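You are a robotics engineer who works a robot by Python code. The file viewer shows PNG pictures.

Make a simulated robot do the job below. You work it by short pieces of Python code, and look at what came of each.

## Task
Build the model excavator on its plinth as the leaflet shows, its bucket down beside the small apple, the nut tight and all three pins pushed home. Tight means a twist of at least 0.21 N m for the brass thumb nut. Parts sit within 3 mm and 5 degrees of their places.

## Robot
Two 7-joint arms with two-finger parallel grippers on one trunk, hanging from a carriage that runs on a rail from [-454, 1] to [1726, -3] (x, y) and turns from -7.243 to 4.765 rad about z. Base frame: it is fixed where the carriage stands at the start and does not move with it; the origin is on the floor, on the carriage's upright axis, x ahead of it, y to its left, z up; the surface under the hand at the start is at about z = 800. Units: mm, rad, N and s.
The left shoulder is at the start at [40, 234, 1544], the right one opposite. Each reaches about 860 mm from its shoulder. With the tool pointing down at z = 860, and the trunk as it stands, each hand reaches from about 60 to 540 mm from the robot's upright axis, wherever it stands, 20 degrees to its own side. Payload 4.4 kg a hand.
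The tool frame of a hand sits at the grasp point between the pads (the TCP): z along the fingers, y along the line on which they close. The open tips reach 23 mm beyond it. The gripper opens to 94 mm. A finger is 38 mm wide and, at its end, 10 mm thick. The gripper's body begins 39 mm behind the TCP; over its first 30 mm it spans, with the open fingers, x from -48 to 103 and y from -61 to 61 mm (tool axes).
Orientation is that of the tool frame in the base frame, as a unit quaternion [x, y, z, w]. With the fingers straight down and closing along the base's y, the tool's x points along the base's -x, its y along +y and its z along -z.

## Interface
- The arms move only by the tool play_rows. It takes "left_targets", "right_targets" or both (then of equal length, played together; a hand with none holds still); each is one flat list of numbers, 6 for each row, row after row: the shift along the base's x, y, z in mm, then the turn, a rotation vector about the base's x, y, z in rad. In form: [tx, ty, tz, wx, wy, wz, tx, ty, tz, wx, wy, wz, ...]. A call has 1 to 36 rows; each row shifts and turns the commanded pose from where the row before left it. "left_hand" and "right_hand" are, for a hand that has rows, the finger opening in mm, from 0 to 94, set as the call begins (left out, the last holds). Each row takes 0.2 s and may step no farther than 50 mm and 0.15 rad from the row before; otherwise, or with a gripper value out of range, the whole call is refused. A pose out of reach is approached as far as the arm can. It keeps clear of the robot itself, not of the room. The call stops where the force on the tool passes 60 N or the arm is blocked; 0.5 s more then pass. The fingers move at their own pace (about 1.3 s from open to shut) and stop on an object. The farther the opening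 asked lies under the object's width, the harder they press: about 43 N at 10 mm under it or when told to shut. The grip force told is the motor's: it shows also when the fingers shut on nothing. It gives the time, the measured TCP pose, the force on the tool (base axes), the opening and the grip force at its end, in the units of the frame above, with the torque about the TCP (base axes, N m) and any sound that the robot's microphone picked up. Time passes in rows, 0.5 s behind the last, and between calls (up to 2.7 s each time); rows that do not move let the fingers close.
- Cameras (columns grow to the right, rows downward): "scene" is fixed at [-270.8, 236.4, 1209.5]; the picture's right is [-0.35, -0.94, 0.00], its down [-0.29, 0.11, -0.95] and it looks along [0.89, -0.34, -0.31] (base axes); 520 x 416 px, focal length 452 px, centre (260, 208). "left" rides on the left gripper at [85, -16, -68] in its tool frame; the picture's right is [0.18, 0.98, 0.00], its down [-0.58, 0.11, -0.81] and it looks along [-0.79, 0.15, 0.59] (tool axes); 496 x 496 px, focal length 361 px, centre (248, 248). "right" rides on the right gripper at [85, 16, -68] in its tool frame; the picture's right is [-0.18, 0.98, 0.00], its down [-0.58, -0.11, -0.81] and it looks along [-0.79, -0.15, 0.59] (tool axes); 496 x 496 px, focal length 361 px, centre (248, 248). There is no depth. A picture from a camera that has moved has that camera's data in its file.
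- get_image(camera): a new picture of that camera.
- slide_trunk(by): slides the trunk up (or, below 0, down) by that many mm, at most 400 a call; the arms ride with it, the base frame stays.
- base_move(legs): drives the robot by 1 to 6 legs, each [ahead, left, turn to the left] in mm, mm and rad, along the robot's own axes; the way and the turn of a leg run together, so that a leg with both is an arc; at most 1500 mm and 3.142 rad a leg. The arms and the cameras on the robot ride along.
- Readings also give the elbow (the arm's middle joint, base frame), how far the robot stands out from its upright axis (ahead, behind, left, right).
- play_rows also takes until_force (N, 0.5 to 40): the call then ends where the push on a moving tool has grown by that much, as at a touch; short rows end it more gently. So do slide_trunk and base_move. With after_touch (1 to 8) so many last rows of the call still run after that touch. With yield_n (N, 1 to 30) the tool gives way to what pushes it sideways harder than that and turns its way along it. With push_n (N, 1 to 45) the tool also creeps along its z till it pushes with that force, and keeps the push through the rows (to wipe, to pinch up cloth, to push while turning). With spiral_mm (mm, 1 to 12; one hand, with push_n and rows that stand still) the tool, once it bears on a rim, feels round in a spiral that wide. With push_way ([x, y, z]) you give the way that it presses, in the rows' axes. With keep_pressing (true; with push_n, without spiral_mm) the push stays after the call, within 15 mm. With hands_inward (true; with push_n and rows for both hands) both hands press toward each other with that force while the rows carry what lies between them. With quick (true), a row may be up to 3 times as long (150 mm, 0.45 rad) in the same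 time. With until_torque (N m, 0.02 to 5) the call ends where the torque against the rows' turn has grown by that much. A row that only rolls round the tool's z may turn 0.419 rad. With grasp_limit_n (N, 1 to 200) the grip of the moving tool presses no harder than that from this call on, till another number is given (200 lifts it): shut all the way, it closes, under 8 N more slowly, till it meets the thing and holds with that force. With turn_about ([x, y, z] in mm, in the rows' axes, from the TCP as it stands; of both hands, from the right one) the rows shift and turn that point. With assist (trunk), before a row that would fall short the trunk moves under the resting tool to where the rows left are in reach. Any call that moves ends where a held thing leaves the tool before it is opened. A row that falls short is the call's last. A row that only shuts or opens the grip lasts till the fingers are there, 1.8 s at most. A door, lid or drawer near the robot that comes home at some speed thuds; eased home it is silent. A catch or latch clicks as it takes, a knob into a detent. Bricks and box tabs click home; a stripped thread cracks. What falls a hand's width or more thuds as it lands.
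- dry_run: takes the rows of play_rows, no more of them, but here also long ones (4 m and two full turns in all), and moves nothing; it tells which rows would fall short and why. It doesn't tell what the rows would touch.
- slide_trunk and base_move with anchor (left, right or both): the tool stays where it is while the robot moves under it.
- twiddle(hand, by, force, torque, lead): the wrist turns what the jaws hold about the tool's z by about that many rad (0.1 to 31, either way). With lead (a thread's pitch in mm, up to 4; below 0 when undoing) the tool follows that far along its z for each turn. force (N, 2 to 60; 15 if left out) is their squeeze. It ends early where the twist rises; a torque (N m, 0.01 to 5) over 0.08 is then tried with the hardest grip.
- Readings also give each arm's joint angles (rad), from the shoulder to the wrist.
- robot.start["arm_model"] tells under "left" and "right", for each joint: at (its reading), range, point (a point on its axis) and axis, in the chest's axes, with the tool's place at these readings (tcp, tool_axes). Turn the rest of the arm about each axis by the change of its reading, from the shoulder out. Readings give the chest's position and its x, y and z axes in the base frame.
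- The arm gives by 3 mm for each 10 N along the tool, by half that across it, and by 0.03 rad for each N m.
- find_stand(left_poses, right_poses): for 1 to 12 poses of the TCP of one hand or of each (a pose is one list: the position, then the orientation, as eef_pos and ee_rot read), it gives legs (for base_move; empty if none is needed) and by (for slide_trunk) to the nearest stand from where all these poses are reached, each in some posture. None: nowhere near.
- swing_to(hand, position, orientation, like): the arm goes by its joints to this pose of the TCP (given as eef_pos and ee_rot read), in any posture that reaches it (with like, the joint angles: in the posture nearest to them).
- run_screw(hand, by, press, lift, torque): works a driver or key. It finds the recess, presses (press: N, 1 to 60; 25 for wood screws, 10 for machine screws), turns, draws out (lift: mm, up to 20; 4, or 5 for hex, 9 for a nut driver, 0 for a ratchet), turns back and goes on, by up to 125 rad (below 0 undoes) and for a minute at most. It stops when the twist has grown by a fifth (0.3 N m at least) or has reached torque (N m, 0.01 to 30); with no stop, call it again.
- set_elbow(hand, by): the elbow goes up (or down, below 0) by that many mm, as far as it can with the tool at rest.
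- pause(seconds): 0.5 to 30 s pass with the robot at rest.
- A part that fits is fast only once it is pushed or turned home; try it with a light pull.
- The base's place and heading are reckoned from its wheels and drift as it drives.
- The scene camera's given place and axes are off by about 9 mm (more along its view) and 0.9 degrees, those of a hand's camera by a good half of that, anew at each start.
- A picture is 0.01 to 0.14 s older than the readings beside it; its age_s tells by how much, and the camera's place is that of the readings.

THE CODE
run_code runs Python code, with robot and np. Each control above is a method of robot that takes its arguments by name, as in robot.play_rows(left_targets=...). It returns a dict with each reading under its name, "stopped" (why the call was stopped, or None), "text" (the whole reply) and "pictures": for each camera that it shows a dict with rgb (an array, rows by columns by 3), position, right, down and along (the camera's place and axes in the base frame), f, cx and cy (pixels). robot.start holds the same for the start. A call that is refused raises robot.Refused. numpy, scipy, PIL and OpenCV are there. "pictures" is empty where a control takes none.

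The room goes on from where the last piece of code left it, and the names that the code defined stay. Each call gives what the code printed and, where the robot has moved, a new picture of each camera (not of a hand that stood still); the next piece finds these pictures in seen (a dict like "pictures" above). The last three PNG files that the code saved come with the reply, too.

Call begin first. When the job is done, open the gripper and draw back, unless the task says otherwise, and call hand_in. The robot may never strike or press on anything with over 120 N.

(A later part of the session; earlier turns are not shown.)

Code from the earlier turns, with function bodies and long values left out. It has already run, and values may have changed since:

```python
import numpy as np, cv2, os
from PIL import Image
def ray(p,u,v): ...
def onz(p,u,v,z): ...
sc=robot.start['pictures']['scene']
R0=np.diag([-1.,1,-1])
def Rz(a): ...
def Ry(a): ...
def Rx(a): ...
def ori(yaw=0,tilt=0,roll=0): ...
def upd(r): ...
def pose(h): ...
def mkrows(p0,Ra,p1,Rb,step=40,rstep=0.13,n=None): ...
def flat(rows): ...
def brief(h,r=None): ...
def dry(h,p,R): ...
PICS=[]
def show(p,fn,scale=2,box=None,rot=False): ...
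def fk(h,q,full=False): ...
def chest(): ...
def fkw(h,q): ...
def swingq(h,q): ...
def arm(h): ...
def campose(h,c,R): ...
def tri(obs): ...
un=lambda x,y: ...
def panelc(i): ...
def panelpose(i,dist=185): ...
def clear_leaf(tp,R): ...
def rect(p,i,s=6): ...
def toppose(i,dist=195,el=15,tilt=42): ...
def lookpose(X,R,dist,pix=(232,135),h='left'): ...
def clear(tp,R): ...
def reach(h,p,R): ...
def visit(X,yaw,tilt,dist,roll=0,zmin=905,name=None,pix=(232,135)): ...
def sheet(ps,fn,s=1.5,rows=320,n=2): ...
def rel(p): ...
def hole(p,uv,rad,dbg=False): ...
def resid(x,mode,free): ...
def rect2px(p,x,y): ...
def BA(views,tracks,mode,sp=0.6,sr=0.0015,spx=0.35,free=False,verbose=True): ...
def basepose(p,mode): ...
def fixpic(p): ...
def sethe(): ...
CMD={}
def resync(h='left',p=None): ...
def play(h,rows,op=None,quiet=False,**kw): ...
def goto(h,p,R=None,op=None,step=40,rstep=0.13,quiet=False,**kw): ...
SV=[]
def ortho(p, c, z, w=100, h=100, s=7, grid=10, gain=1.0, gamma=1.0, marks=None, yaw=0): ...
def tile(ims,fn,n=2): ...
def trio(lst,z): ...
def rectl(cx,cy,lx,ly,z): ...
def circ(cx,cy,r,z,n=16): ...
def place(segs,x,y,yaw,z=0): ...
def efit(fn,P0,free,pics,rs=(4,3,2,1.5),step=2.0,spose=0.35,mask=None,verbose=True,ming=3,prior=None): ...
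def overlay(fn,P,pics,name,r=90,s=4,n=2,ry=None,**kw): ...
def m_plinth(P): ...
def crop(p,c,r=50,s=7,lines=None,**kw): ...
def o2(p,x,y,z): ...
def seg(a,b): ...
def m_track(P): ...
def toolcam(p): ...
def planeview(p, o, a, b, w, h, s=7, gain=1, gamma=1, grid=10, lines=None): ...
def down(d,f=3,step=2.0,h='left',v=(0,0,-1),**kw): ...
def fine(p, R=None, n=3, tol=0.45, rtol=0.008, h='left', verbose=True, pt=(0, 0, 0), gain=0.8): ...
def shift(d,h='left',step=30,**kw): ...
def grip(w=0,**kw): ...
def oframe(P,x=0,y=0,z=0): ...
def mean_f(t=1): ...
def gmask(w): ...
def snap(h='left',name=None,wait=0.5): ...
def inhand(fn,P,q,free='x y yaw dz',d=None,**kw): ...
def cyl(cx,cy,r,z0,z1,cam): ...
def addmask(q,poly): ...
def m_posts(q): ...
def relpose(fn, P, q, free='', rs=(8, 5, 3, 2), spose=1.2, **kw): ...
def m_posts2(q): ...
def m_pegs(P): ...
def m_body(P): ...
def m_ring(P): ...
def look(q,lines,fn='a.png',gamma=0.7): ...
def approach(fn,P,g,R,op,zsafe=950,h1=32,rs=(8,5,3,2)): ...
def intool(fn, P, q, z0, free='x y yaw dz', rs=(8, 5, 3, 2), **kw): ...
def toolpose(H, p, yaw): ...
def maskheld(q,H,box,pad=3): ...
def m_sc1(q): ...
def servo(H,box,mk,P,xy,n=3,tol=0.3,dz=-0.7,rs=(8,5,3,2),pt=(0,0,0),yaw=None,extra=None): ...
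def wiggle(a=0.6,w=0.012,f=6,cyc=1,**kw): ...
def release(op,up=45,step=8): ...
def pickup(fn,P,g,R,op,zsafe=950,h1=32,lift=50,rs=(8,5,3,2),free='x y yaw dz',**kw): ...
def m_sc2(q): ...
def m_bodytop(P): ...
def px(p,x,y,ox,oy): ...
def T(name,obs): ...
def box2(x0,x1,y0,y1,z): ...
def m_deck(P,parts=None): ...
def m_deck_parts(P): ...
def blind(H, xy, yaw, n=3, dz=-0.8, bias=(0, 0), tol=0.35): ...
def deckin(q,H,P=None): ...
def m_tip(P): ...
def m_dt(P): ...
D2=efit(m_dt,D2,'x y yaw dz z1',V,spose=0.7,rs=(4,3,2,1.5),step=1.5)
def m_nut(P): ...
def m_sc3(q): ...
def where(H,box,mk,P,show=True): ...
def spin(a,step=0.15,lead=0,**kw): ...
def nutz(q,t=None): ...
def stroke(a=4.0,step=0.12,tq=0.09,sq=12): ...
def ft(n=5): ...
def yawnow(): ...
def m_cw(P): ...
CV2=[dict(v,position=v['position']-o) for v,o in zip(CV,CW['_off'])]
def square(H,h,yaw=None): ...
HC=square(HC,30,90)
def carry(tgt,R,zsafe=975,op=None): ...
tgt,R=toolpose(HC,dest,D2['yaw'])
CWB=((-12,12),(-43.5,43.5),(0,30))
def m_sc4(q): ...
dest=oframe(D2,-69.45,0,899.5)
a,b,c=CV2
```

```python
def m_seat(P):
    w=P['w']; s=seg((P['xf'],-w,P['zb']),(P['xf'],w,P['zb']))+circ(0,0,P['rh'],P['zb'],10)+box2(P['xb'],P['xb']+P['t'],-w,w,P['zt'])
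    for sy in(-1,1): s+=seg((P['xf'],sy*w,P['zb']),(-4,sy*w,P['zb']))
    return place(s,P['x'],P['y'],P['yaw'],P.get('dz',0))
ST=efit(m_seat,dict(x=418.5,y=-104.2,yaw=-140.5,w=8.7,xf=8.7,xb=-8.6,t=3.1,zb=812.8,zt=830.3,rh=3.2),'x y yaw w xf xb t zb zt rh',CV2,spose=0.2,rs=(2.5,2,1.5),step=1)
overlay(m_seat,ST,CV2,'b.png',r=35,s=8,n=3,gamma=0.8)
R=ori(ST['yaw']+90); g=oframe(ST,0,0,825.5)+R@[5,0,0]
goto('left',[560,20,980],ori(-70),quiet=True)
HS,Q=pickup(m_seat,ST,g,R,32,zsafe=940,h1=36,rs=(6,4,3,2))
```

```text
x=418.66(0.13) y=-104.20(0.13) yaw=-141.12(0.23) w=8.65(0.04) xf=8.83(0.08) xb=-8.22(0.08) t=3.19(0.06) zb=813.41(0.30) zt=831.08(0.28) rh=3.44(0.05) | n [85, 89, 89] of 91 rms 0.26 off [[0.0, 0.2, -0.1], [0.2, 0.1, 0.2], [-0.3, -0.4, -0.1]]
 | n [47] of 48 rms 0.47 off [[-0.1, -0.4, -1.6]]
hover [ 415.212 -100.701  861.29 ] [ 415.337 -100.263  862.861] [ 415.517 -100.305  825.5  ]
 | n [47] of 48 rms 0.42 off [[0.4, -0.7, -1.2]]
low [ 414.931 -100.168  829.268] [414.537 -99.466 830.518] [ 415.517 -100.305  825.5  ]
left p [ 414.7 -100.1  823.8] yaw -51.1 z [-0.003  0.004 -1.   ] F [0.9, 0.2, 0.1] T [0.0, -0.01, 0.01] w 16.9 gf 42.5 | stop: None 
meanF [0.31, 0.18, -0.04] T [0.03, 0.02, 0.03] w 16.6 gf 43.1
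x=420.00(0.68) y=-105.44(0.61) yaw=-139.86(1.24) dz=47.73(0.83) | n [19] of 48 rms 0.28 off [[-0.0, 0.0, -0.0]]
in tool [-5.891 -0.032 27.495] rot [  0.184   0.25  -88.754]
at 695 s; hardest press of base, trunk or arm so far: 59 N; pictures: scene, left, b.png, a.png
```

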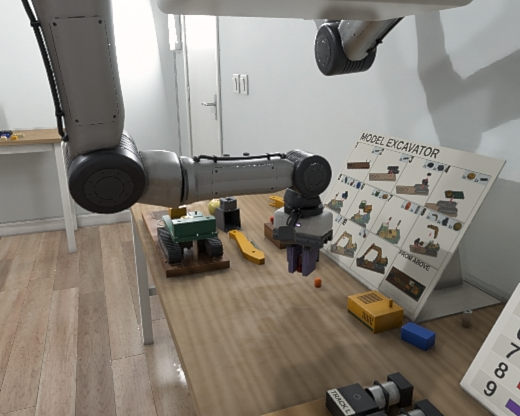

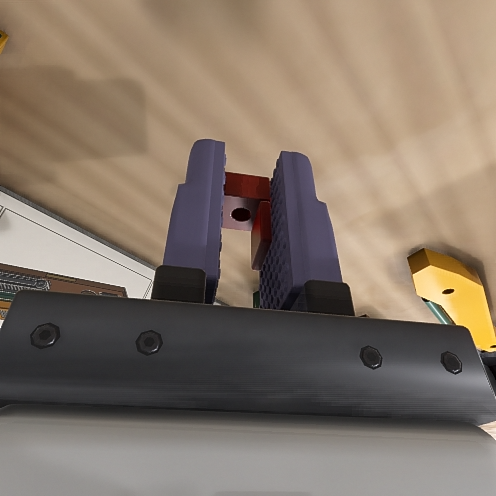

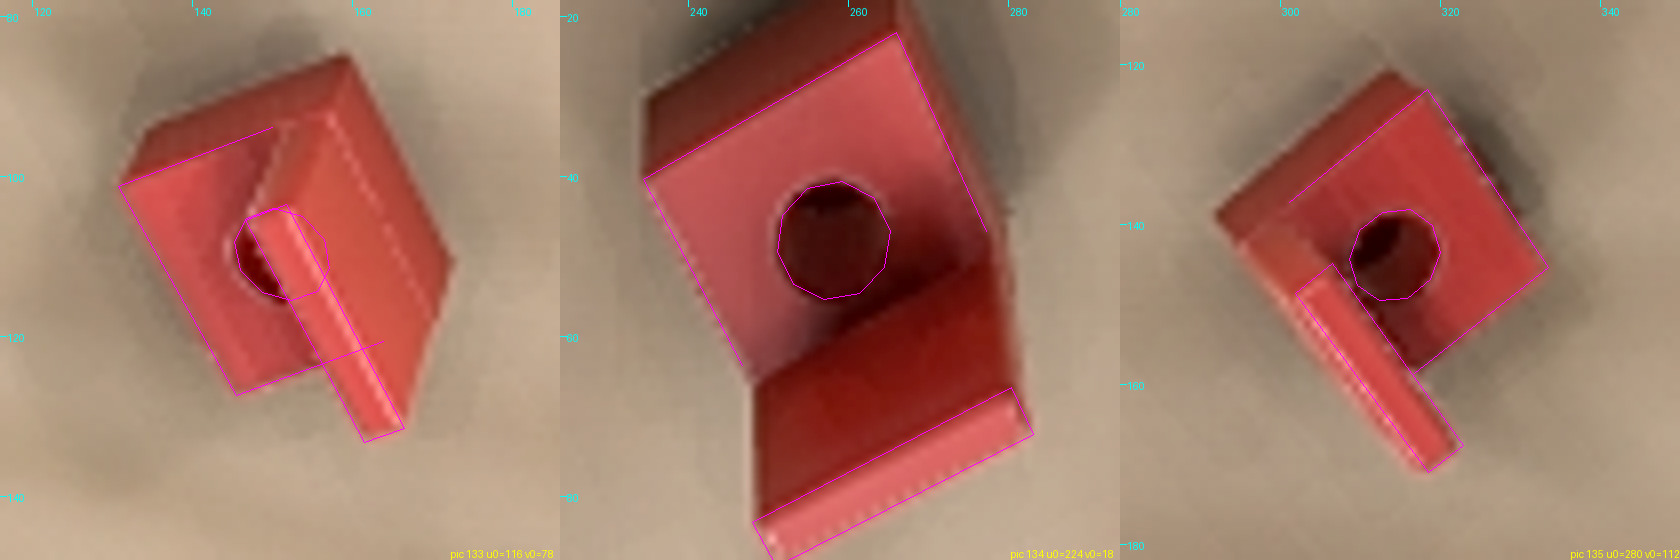

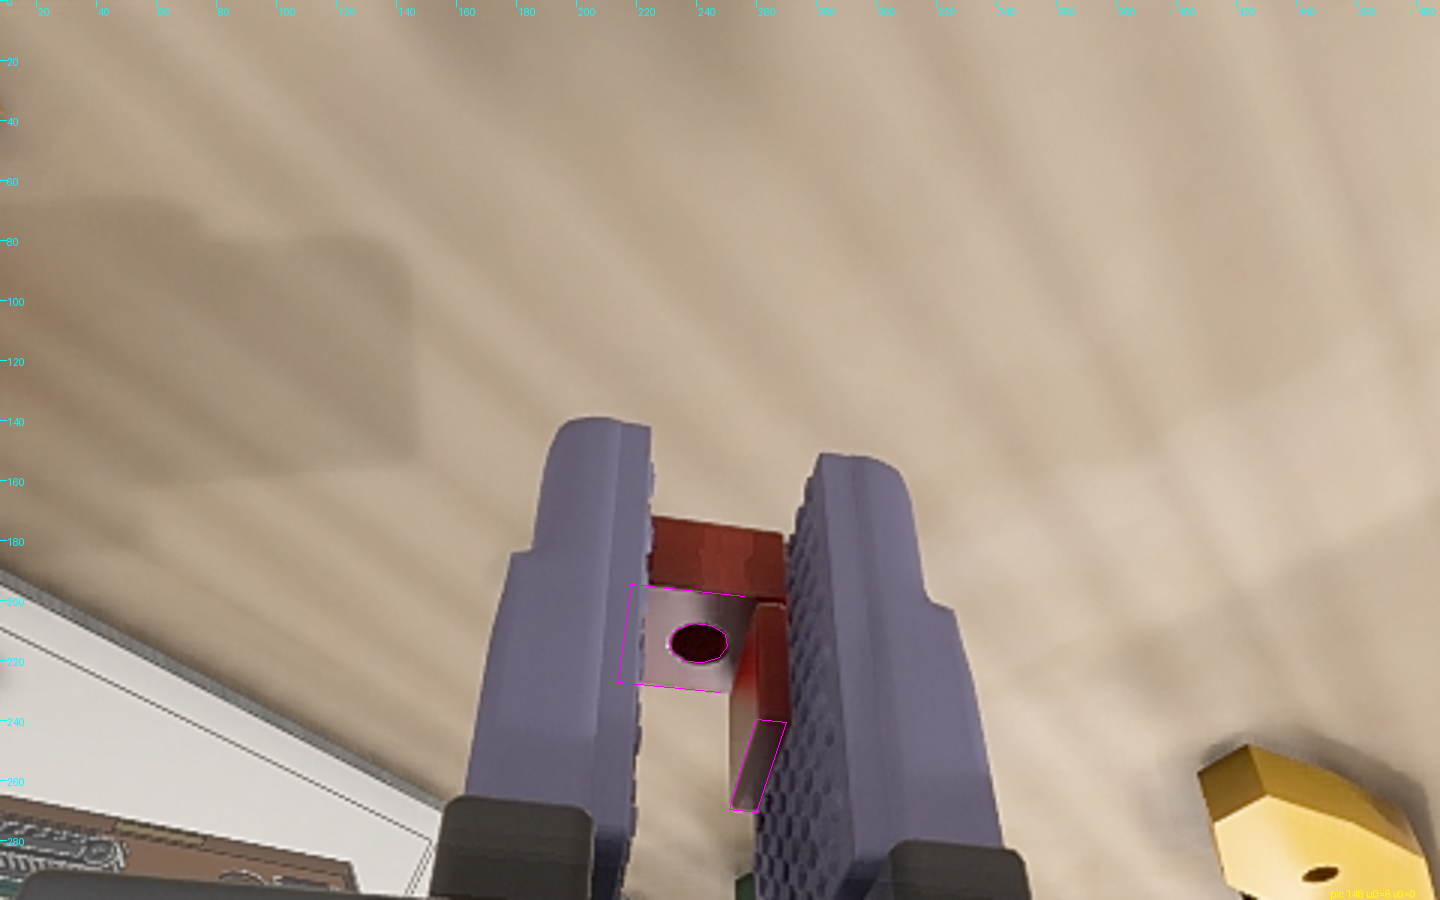

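```python
q=PICS[-1]; q1=PICS[-2]; print(q1['TP'],q1['tp'],PICS[-3]['TP'])
tc=toolcam(q)
def m_seat_t(P):
    # in tool frame: seat's x along -tool y
    w=ST['w']; zb=P['z']-P['h']; x=P['x']; y=P['y']
    s=seg((x+w,y-6,P['z']),(x+w,y+6,P['z']))+seg((x+w,y-6,zb),(x+w,y+3,zb))+seg((x-w,y-6,zb),(x-w,y+2,zb))+circ(x,y,ST['rh'],zb,10)
    s+=box2(x-w,x+w,y+5.03,y+8.22,zb-(ST['zt']-ST['zb']))
    return s
Z0=np.zeros((496,496),np.uint8)
for z in (23.8,24.5,25.5,26.5):
    P=efit(m_seat_t,dict(x=-4.5,y=0,z=z,h=12.2),'x y h',[tc],spose=0,rs=(4,3,2),step=0.7,mask=Z0)
P=efit(m_seat_t,dict(x=-4.5,y=0,z=25,h=12.2),'x y h z',[tc],spose=0,rs=(4,3,2),step=0.7,mask=Z0)
Image.fromarray(crop(tc,(245,220),60,8,lines=m_seat_t(P),gamma=0.6)).save('a.png')
# base height from the side edges in the table views
for v,e in((CV2[0],[(134.2,94.2),(130.9,101)]),(CV2[1],[(234.8,30.3),(234.4,40.7)]),(CV2[2],[(313.7,120.6),(318.2,123.3)])):
    X=oframe(ST,8.83,8.65 if v is not CV2[0] else -8.65)
    o_,d=ray(v,*e[0]); s=((X-o_)[:2]@d[:2])/(d[:2]@d[:2]); print('bottom corner z',(o_+s*d)[2])
```

```text
[415.11  -99.64  824.525] [ 414.8 -100.2  823.8] [ 414.931 -100.168  829.268]
x=-4.08(0.05) y=-0.41(0.03) h=11.33(0.06) | n [113] of 116 rms 0.34 off [[-0.0, 0.0, 0.0]]
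x=-4.70(0.05) y=-0.23(0.03) h=11.46(0.06) | n [114] of 116 rms 0.33 off [[0.0, 0.0, 0.0]]
x=-5.57(0.05) y=-0.01(0.03) h=11.67(0.06) | n [115] of 116 rms 0.32 off [[0.0, -0.0, 0.0]]
x=-6.44(0.05) y=0.17(0.03) h=11.88(0.06) | n [114] of 116 rms 0.31 off [[0.0, 0.0, -0.0]]
x=-5.68(0.32) y=0.02(0.08) h=11.70(0.10) z=25.63(0.37) | n [115] of 116 rms 0.32 off [[-0.0, -0.0, -0.0]]
bottom corner z 801.8359017548197
bottom corner z 802.6932775033839
bottom corner z 802.3948497827458
at 695 s; hardest press of base, trunk or arm so far: 59 N; pictures: a.png
```

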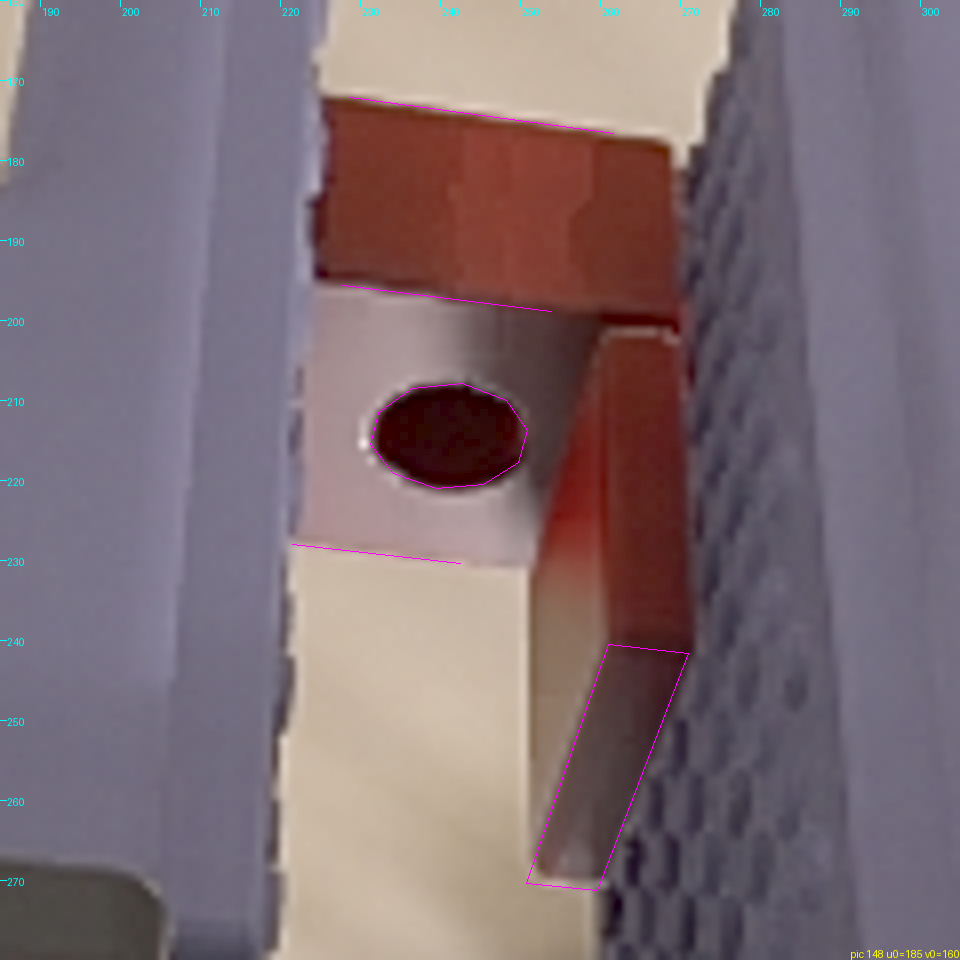

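```python
HS=(np.array([-4.6,-0.2,24.4]),R0.T@Rz(-90))
dest=oframe(D2,43.85,-28.8,899.5)
tgt,R=toolpose(HS,dest,D2['yaw']); print(tgt,np.degrees(np.arctan2(-R[0,1],R[1,1])))
goto('left',[415,-100,965],step=25,quiet=True)
goto('left',[560,-30,975],ori(20),quiet=True)
carry(tgt,R); arm('left')
SB=((-9,9),(-9,9),(0,30))
def m_sc5(q): return lambda P: m_deck(P,['out','pad','sock','frame'])
q,o=servo(HS,SB,m_sc5,D2,dest,yaw=D2['yaw'],dz=-0.9)
```

```text
[723.839  21.326 923.9  ] 89.69999999999999
left q [0.476, -0.101, -0.532, 1.138, 0.159, -1.593, 2.082] elbow [434.7, 182.9, 1106.6] out [697.0, 94.0, 297.0, 319.0] base [203.4, -0.7, 0.001] chest [203.9, -1.1, 1424.7]
servo 0 obj [723.59  25.46 899.46] err [0.47 0.47] yawerr 0.37 tilt [ 6. -8.] off [ 0.5 -1.  -0.4] F [0.04, 0.63, 0.22]
servo 1 obj [723.62  25.34 898.4 ] err [0.45 0.58] yawerr -0.11 tilt [-5. -3.] off [ 0.2  0.1 -0.8] F [0.14, 0.15, -0.15]
servo 2 obj [723.84  26.44 897.26] err [ 0.22 -0.52] yawerr -0.10 tilt [-4. -4.] off [ 0.  -0.7  0.1] F [-0.23, 0.16, -0.19]
servo 3 obj [723.88  26.46 896.24] err [ 0.18 -0.53] yawerr -0.13 tilt [-5. -4.] off [-0.5 -1.  -0.5] F [0.01, 0.27, -0.15]
at 707 s; hardest press of base, trunk or arm so far: 59 N; pictures: scene, left, a.png
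```

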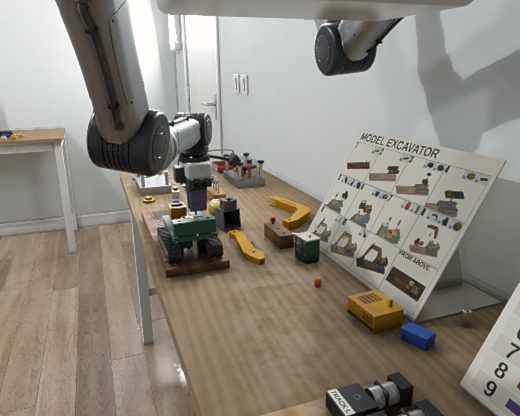

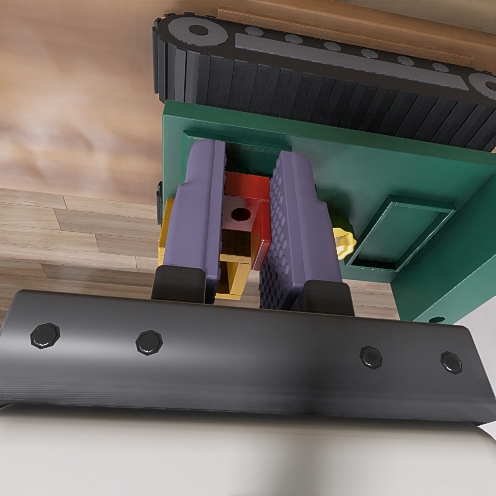

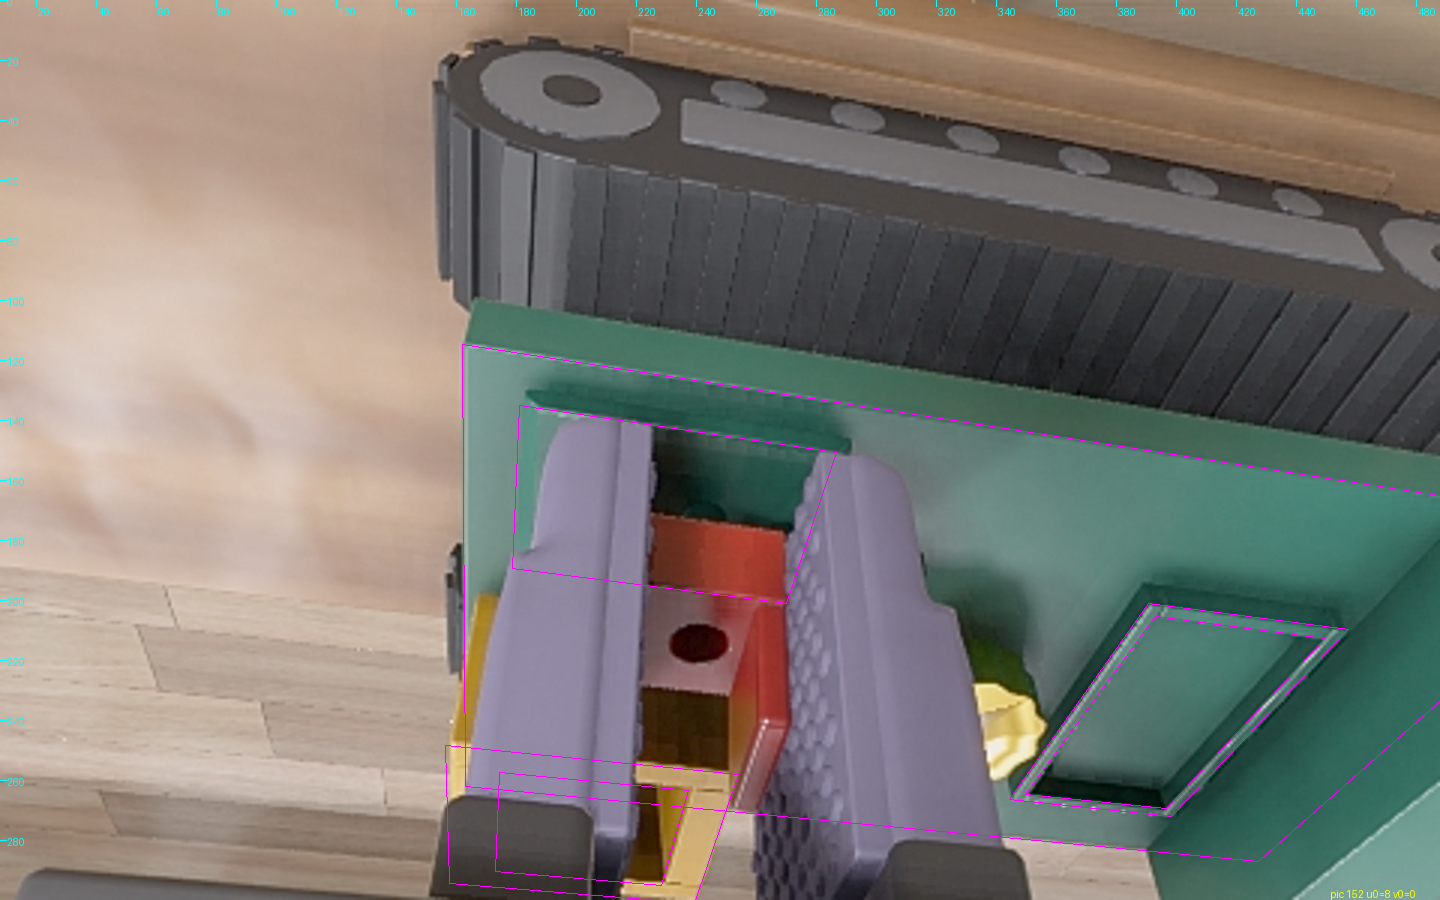

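```python
shift([0.1,-0.3,0],quiet=True)
r=down(14,3,step=0.6)
q,o=where(HS,SB,m_sc5,D2)
```

```text
left p [724.3  21.7 910.9] yaw 89.8 z [-0.006 -0.003 -1.   ] F [0.1, 0.4, -0.9] T [-0.01, 0.0, 0.01] w 16.6 gf 43.6 | stop: stopped in row 19 (left hand): the force on the tool changed by as much as was asked; the commanded pose now lies on the row's line, as far along as the tool got 
   !! ["stopped in row 19 (left hand): the force on the tool changed by as much as was asked; the commanded pose now lies on the row's line, as far along as the tool got"]
obj [723.9   25.98 887.04] tool [724.1  21.2 910.5] tilt [-4. -4.] F [-0.41, 0.05, -0.04] T [-0.01, 0.02, -0.02]
at 712 s; hardest press of base, trunk or arm so far: 59 N; pictures: scene, left, a.png
```

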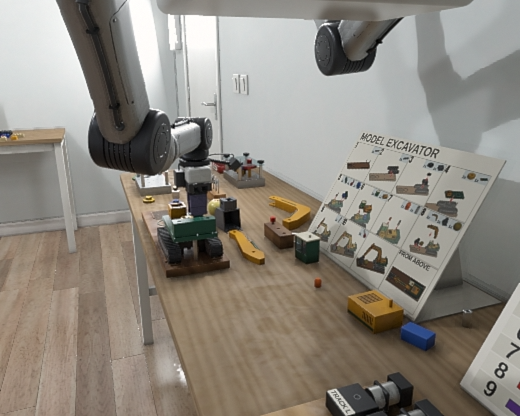

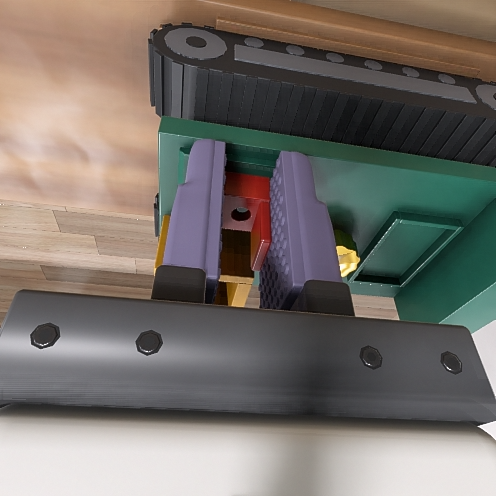

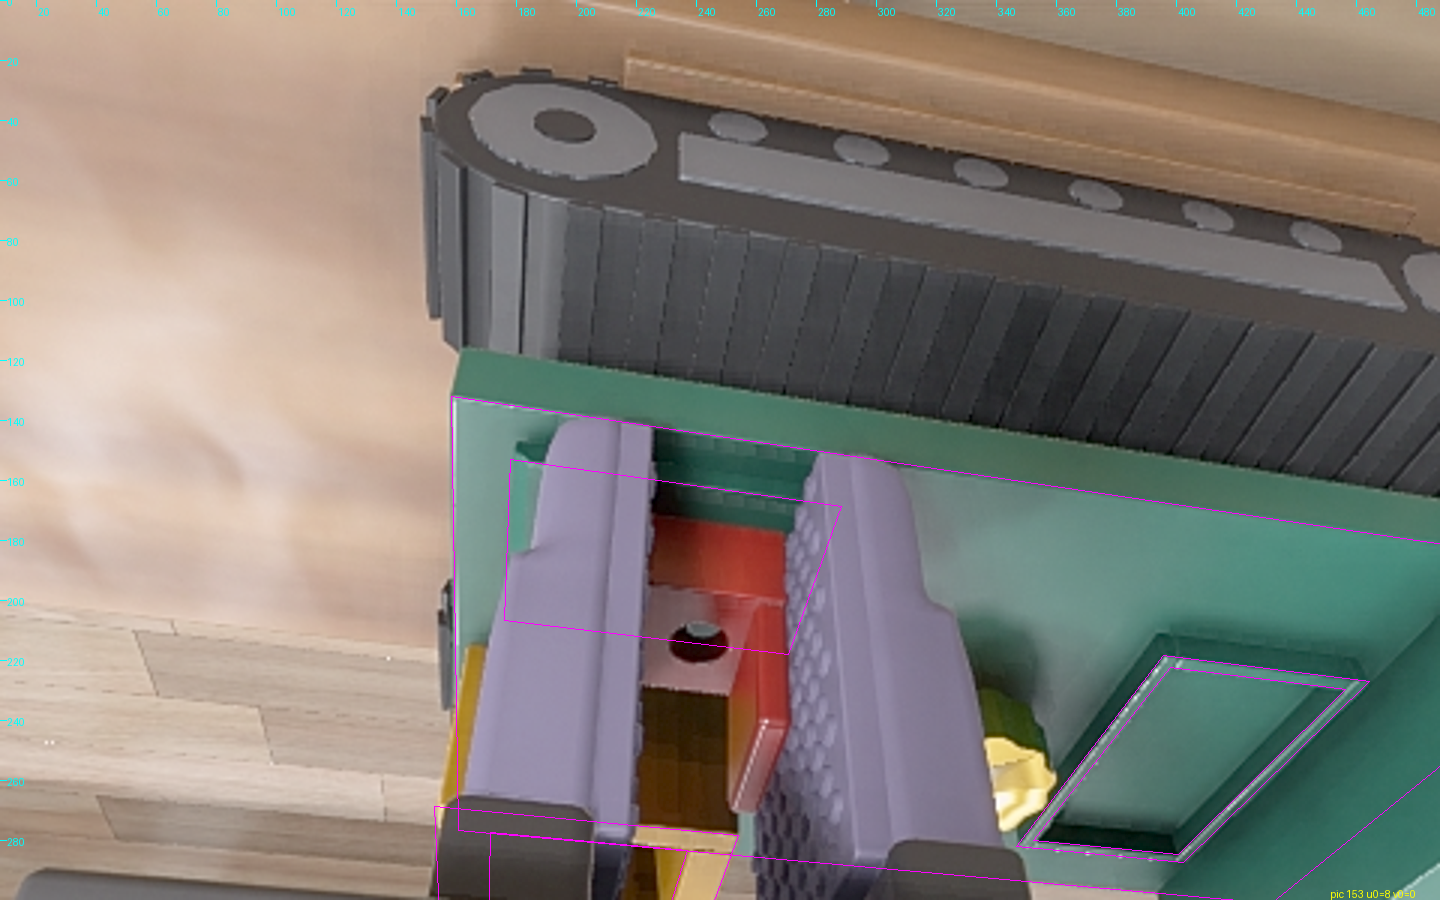

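```python
release(27,55,step=6)
print('card2 corner',onz(sc,1385/3,1160/3,800),onz(sc,1480/3,1240/3,800))
goto('left',[600,0,985],ori(20),op=94,quiet=True)
goto('left',[400,-80,985],ori(-50),quiet=True)
EV=[]
for X,yaw,tilt,dist in [((260,-215,815),-90,0,260),((250,-230,815),-120,0,270)]:
    p=visit(X,yaw,tilt,dist,zmin=900)
    if p: EV.append(p); arm('left')
sheet(EV+[SV[2]],'a.png',s=1.6,n=2)
tile([ortho(SV[2],(240,-200),825,230,130,6,gamma=0.8)],'b.png',1)
```

```text
card2 corner [  97.727 -187.45   800.   ] [  46.784 -188.009  800.   ]
pic 154 (260, -215, 815) -90 0 {'leaf': 108, 'wall': 247, 'z': 929} q [0.374, -0.145, -1.855, 1.751, 0.41, -1.763, 0.389]
left q [0.374, -0.145, -1.855, 1.751, 0.41, -1.763, 0.389] elbow [367.9, 151.3, 1079.4] out [697.0, 94.0, 299.0, 319.0] base [203.4, -0.7, 0.001] chest [204.2, -0.0, 1423.2]
pic 155 (250, -230, 815) -120 0 {'leaf': 75, 'wall': 208, 'z': 937} q [0.529, -0.216, -1.911, 1.71, 0.578, -1.696, -0.045]
left q [0.529, -0.216, -1.911, 1.71, 0.578, -1.696, -0.045] elbow [417.3, 125.1, 1109.4] out [697.0, 94.0, 303.0, 319.0] base [203.4, -0.7, 0.001] chest [204.2, -0.0, 1423.2]
at 724 s; hardest press of base, trunk or arm so far: 59 N; pictures: scene, left, a.png, b.png
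```

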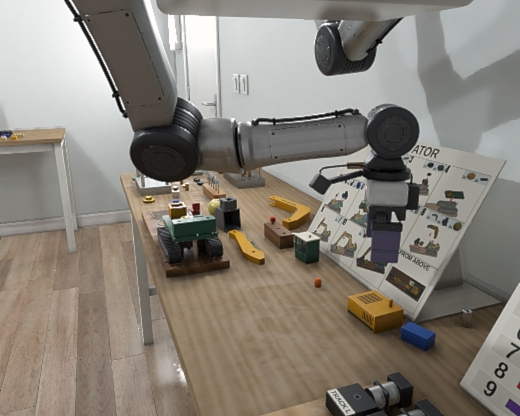

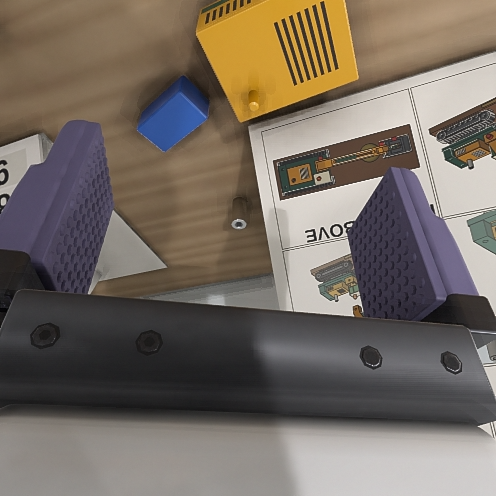

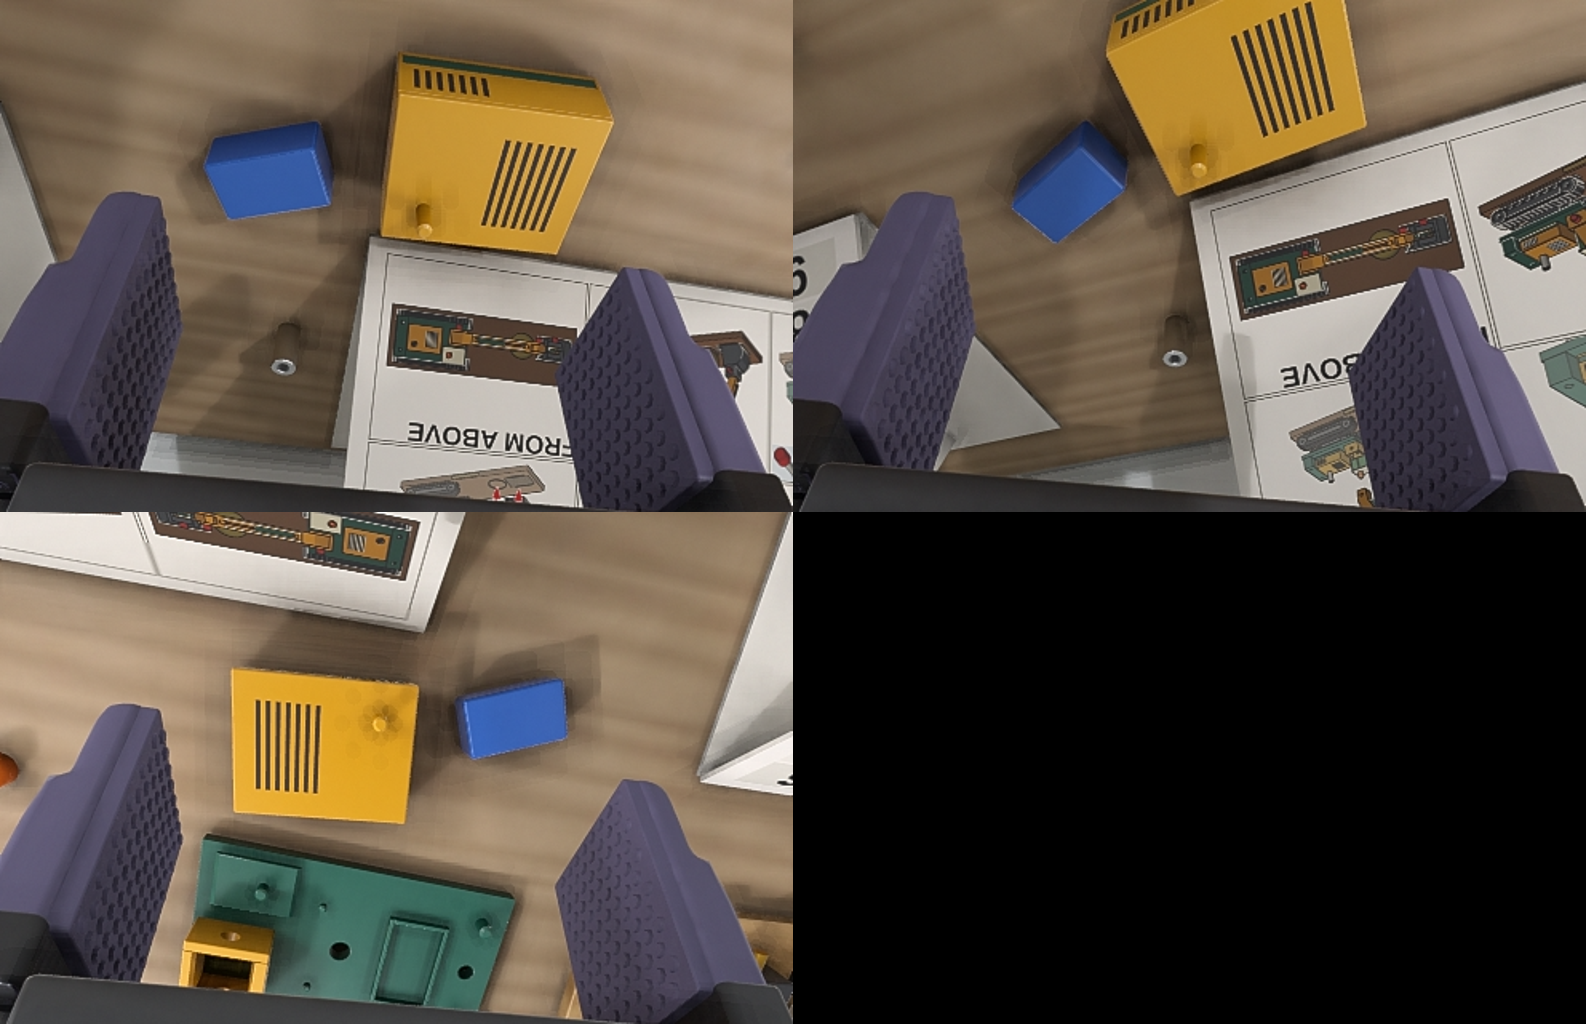

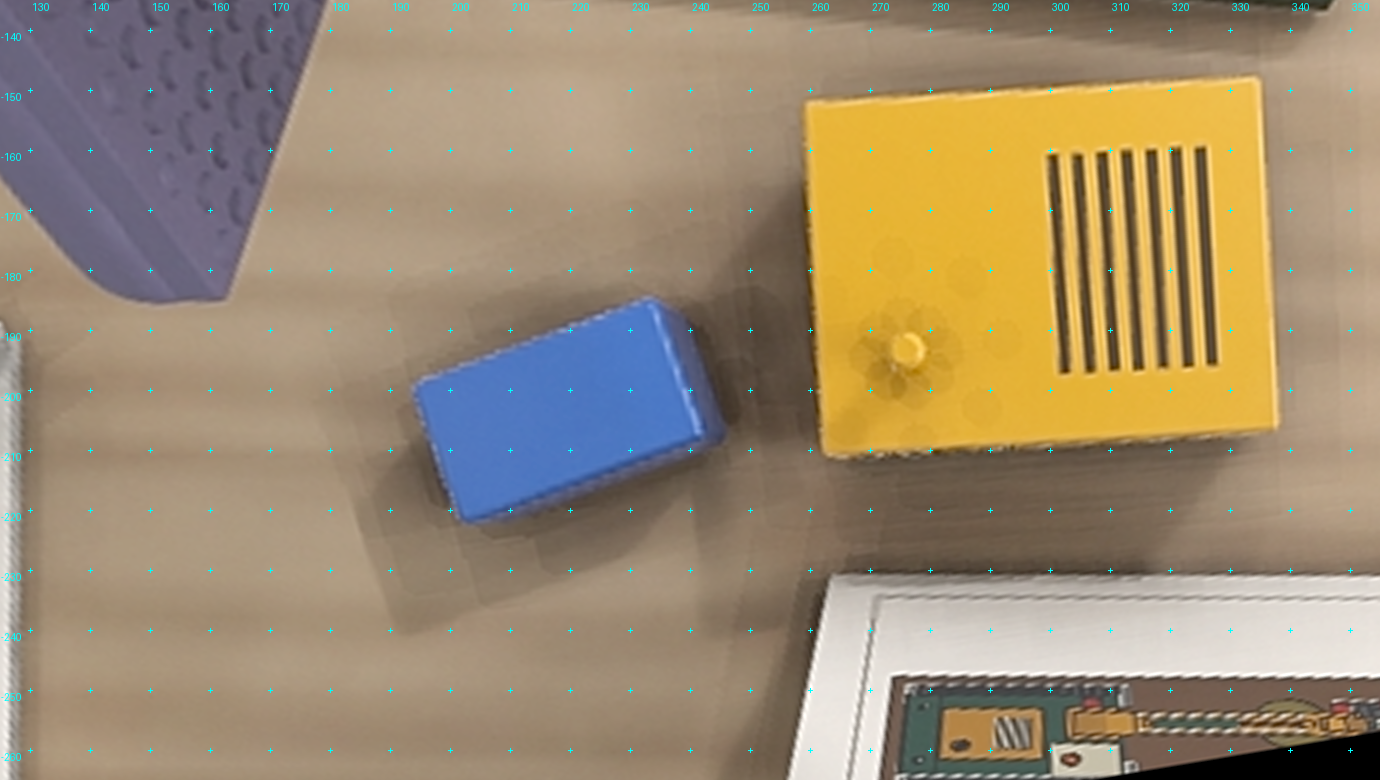

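```python
EV3=EV+[SV[2]]; a,b,c=EV3
def m_box(P): return place(rectl(0,0,P['lx'],P['ly'],P['zt']),P['x'],P['y'],P['yaw'],P.get('dz',0))
def m_hood(P):
    s=rectl(0,0,P['lx'],P['ly'],P['zt'])+circ(P['px'],P['py'],P['pr'],P['pz'],10)
    return place(s,P['x'],P['y'],P['yaw'],P.get('dz',0))
print('hood corners',tri([px(a,381,235,0,0),px(b,1175,196,793,0),px(c,419,685,0,512)]),tri([px(a,556,255,0,0),px(b,1367,124,793,0),px(c,232,668,0,512)]),tri([px(a,397,91,0,0),px(b,1107,53,793,0),px(c,405,823,0,512)]))
print('hood peg',tri([px(a,425,231,0,0),px(b,1199,170,793,0),px(c,380,724,0,512)]))
print('engine',tri([px(a,229,219,0,0),px(b,1057,242,793,0),px(c,564,680,0,512)]),tri([px(a,205,165,0,0),px(b,1013,205,793,0),px(c,567,738,0,512)]))
print('exhaust top',tri([px(a,284,367,0,0),px(b,1175,358,793,0)]),onz(a,287/1.6,330/1.6,800))
print('leaflet corner',tri([px(a,370,237,0,0),px(b,1188,200,793,0),px(c,426,632,0,512)]),'card2',onz(c,698/1.6,(779-512)/1.6,800), onz(b,(862-793)/1.6,213/1.6,800))
```

```text
hood corners (array([ 262.31 , -211.37 ,  832.317]), [0.7, 1.0, 1.6]) (array([ 336.145, -207.092,  832.605]), [1.8, 1.5, 1.0]) (array([ 259.138, -154.544,  831.67 ]), [2.2, 0.9, 1.5])
hood peg (array([ 277.07 , -195.736,  846.254]), [1.5, 0.5, 1.5])
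engine (array([ 200.236, -222.357,  822.141]), [1.2, 0.8, 0.5]) (array([ 192.374, -199.215,  822.026]), [1.3, 0.7, 0.6])
exhaust top (array([ 225.167, -308.452,  827.806]), [0.4, 0.4]) [ 223.504 -310.086  800.   ]
leaflet corner (array([ 259.995, -232.171,  806.604]), [1.2, 1.3, 0.6]) card2 [ 110.453 -187.202  800.   ] [ 110.398 -191.255  800.   ]
at 724 s; hardest press of base, trunk or arm so far: 59 N; pictures: none, as the robot has not moved
```

```python
EN=efit(m_box,dict(x=216.5,y=-203.7,yaw=19.3,lx=43,ly=25,zt=822),'x y yaw lx ly zt',EV3,spose=0.6,rs=(3,2,1.5))
HO=efit(m_hood,dict(x=297.7,y=-180.7,yaw=3.2,lx=74,ly=57.5,zt=832.2,px=-21.5,py=-13.8,pr=2.2,pz=846.5),'x y yaw lx ly zt px py pr pz',EV3,spose=0.6,rs=(3,2,1.5))
tile([crop(v,(255,-195,825),130,3,ry=80,lines=np.r_[m_box(EN)+o1,m_hood(HO)+o2],tick=20) for v,o1,o2 in zip(EV3,EN['_off'],HO['_off'])],'b.png',2)
R=ori(EN['yaw']-90); g=oframe(EN,0,3,831.5)
print(clear(g,R))
q,t=approach(m_box,EN,g,R,51,zsafe=940,h1=32); arm('left')
```

```text
x=216.59(0.46) y=-203.42(0.51) yaw=20.06(0.13) lx=43.53(0.21) ly=24.67(0.13) zt=822.89(1.06) | n [66, 65, 66] of 66 rms 0.22 off [[-0.8, 0.2, 0.2], [0.3, -0.6, -0.5], [0.5, 0.5, 0.3]]
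x=297.82(0.35) y=-180.81(0.44) yaw=3.30(0.05) lx=73.82(0.33) ly=57.05(0.26) zt=833.19(1.01) px=-21.45(0.13) py=-13.60(0.13) pr=2.73(0.06) pz=846.25(0.98) | n [140, 113, 139] of 140 rms 0.22 off [[-0.5, -0.3, -0.1], [-0.2, 0.1, -0.1], [0.7, 0.2, 0.2]]
{'leaf': 24, 'wall': 182, 'z': 808}
   !! ["left hand out of reach, approached as far as the arm can: row 2 (row 2: the arm would meet the robot's body; short by 10.0 mm and 0.122 rad)"]
   !! ["left hand out of reach, approached as far as the arm can: row 1 (row 1: the arm would meet the robot's body; short by 19.0 mm and 0.122 rad)"]
 | n [51] of 66 rms 0.27 off [[0.6, -0.5, 0.0]]
hover [ 272.241 -176.236  958.507] [ 271.643 -175.758  958.493] [ 215.56 -200.6   831.5 ]
left q [0.667, -0.298, -2.049, 1.689, 0.728, -1.58, 0.232] elbow [447.5, 99.5, 1137.4] out [697.0, 94.0, 306.0, 319.0] base [203.4, -0.7, 0.001] chest [204.2, -0.0, 1423.5]
at 726 s; hardest press of base, trunk or arm so far: 59 N; pictures: scene, left, b.png, a.png
```

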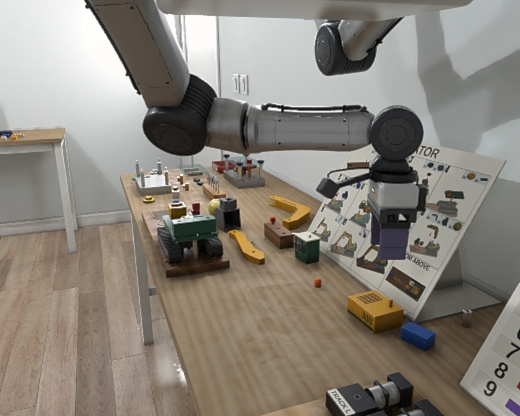

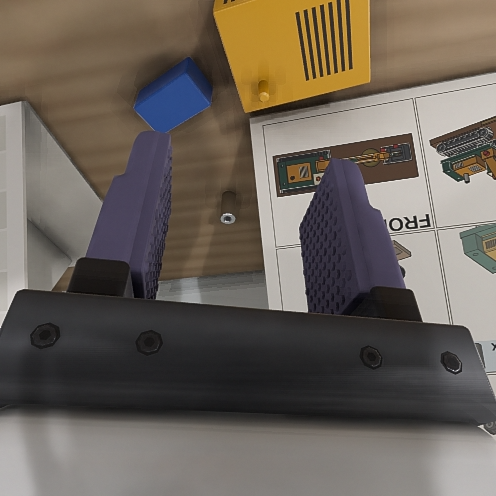

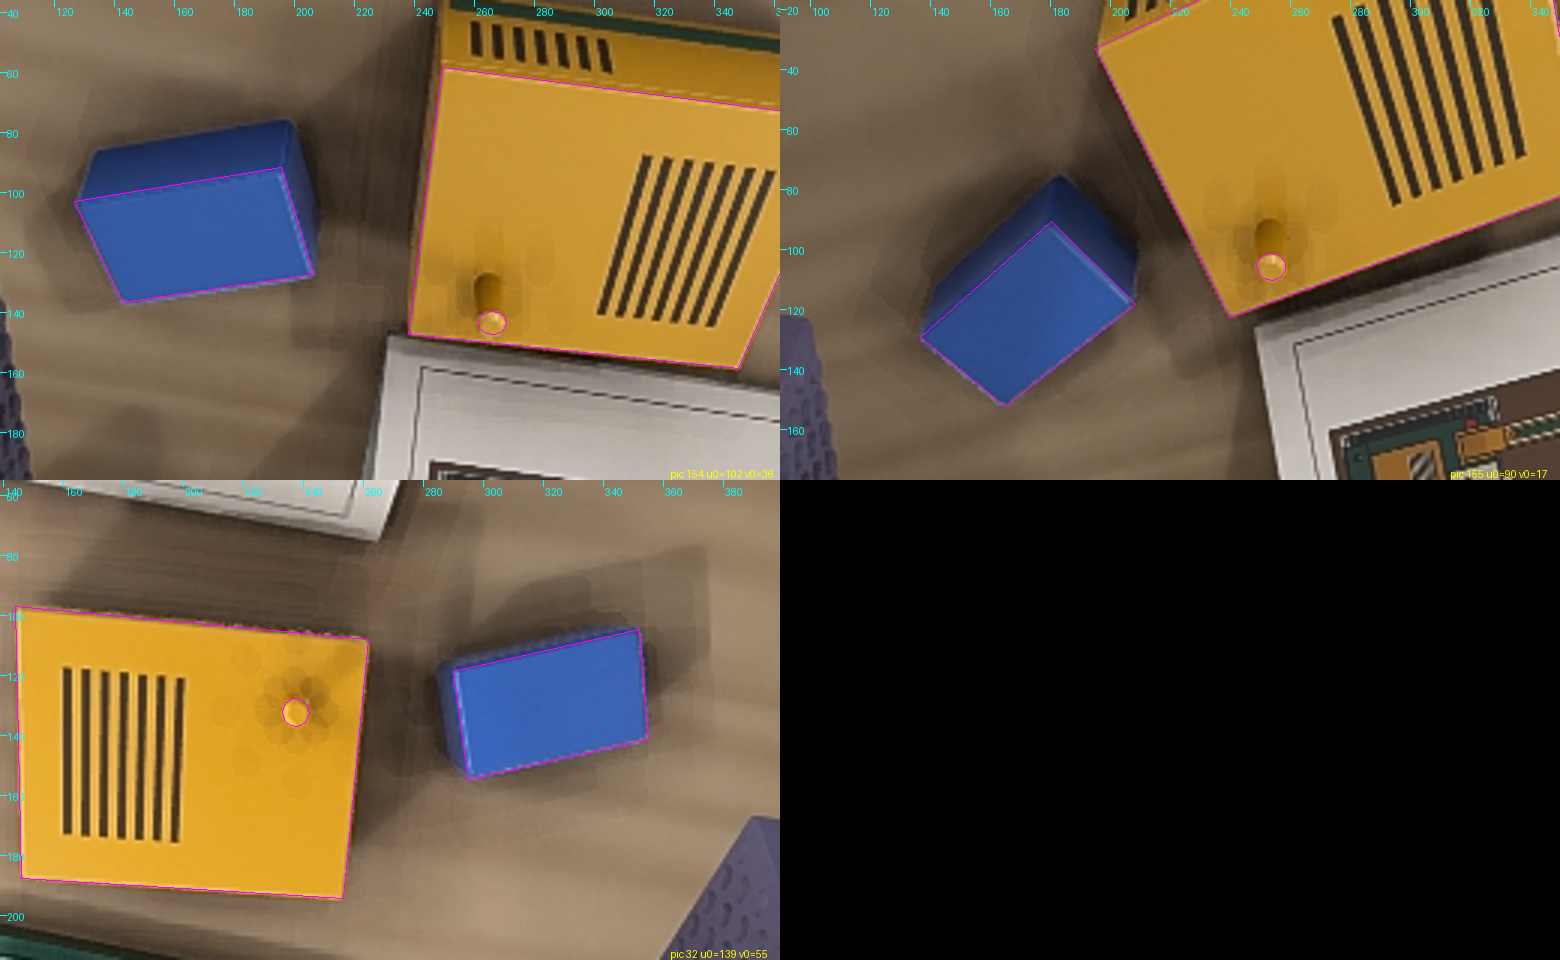

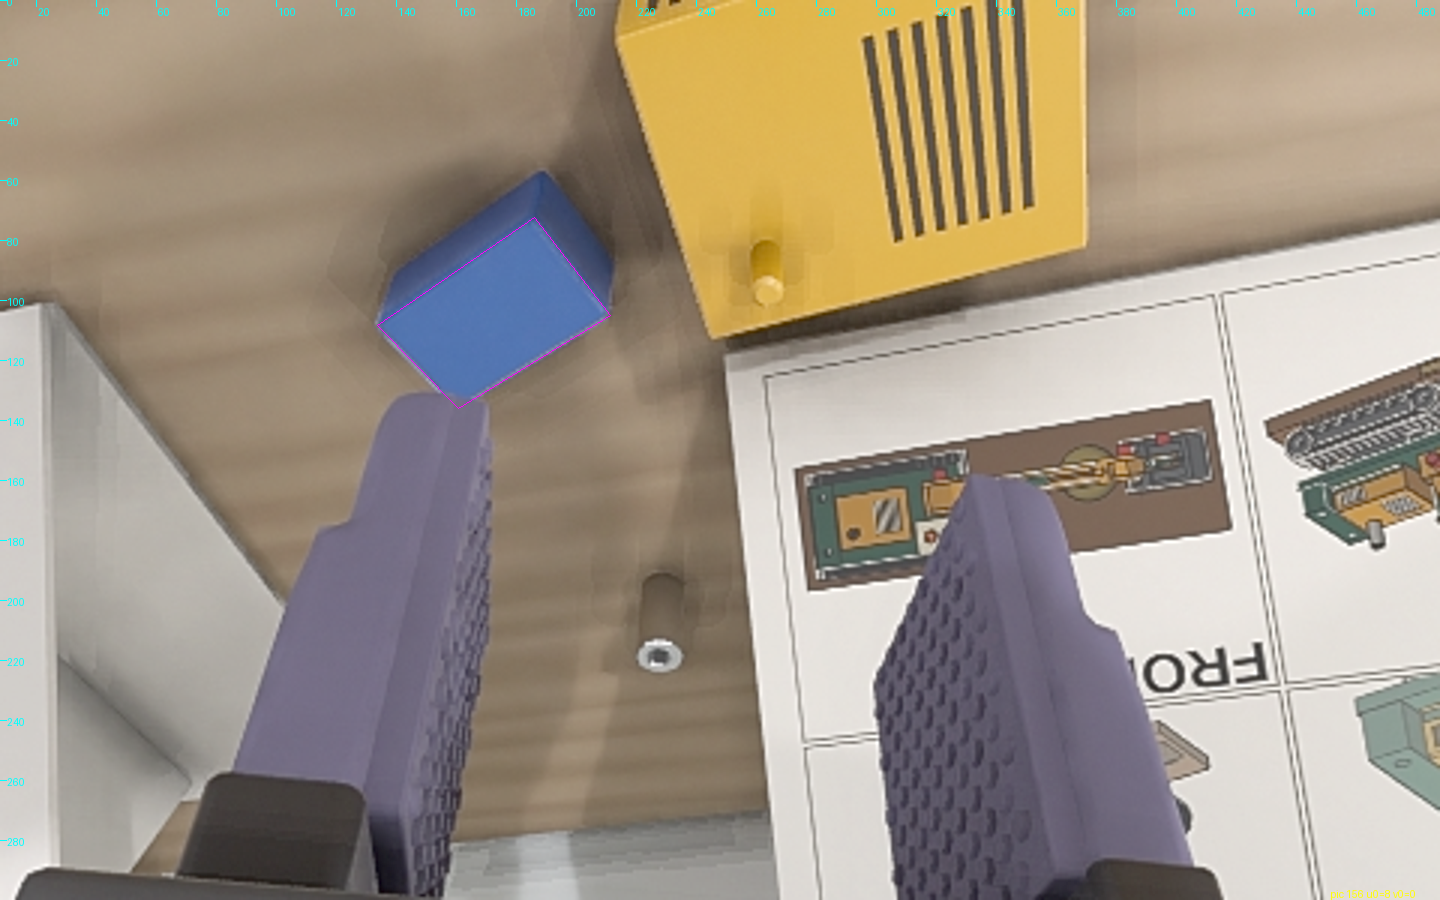

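```python
_play=play
def play(h,rows,op=None,quiet=False,**kw):
    r=_play(h,rows,op,quiet,**kw)
    if 'out of reach' in r['text']: raise RuntimeError('out of reach')
    return r
goto('left',[290,-150,960],quiet=True)
r=robot.set_elbow(hand='left',by=-80); upd(r); arm('left'); resync()
p0,Ra=pose('left')
rows=mkrows(p0,Ra,[g[0],g[1],940],R)+mkrows(np.array([g[0],g[1],940]),R,g,R)
print(robot.dry_run(left_targets=flat(rows))['text'])
```

```text
left q [0.274, -0.093, -1.674, 1.775, 0.3, -1.831, -0.213] elbow [342.2, 168.9, 1064.7] out [697.0, 94.0, 297.0, 319.0] base [203.4, -0.7, 0.001] chest [204.2, -0.8, 1423.3]
left hand would fall short: row 4, 5, 6 (row 4: the arm would meet the robot's body; short by 14.0 mm and 0.105 rad; no clear posture reaches the last pose from here; it does with the tool turned by [-0.244, -0.087, 0.0] rad about the base axes; with assist the robot looks for a place from which the rows are in reach)
at 728 s; hardest press of base, trunk or arm so far: 59 N; pictures: scene, left
```

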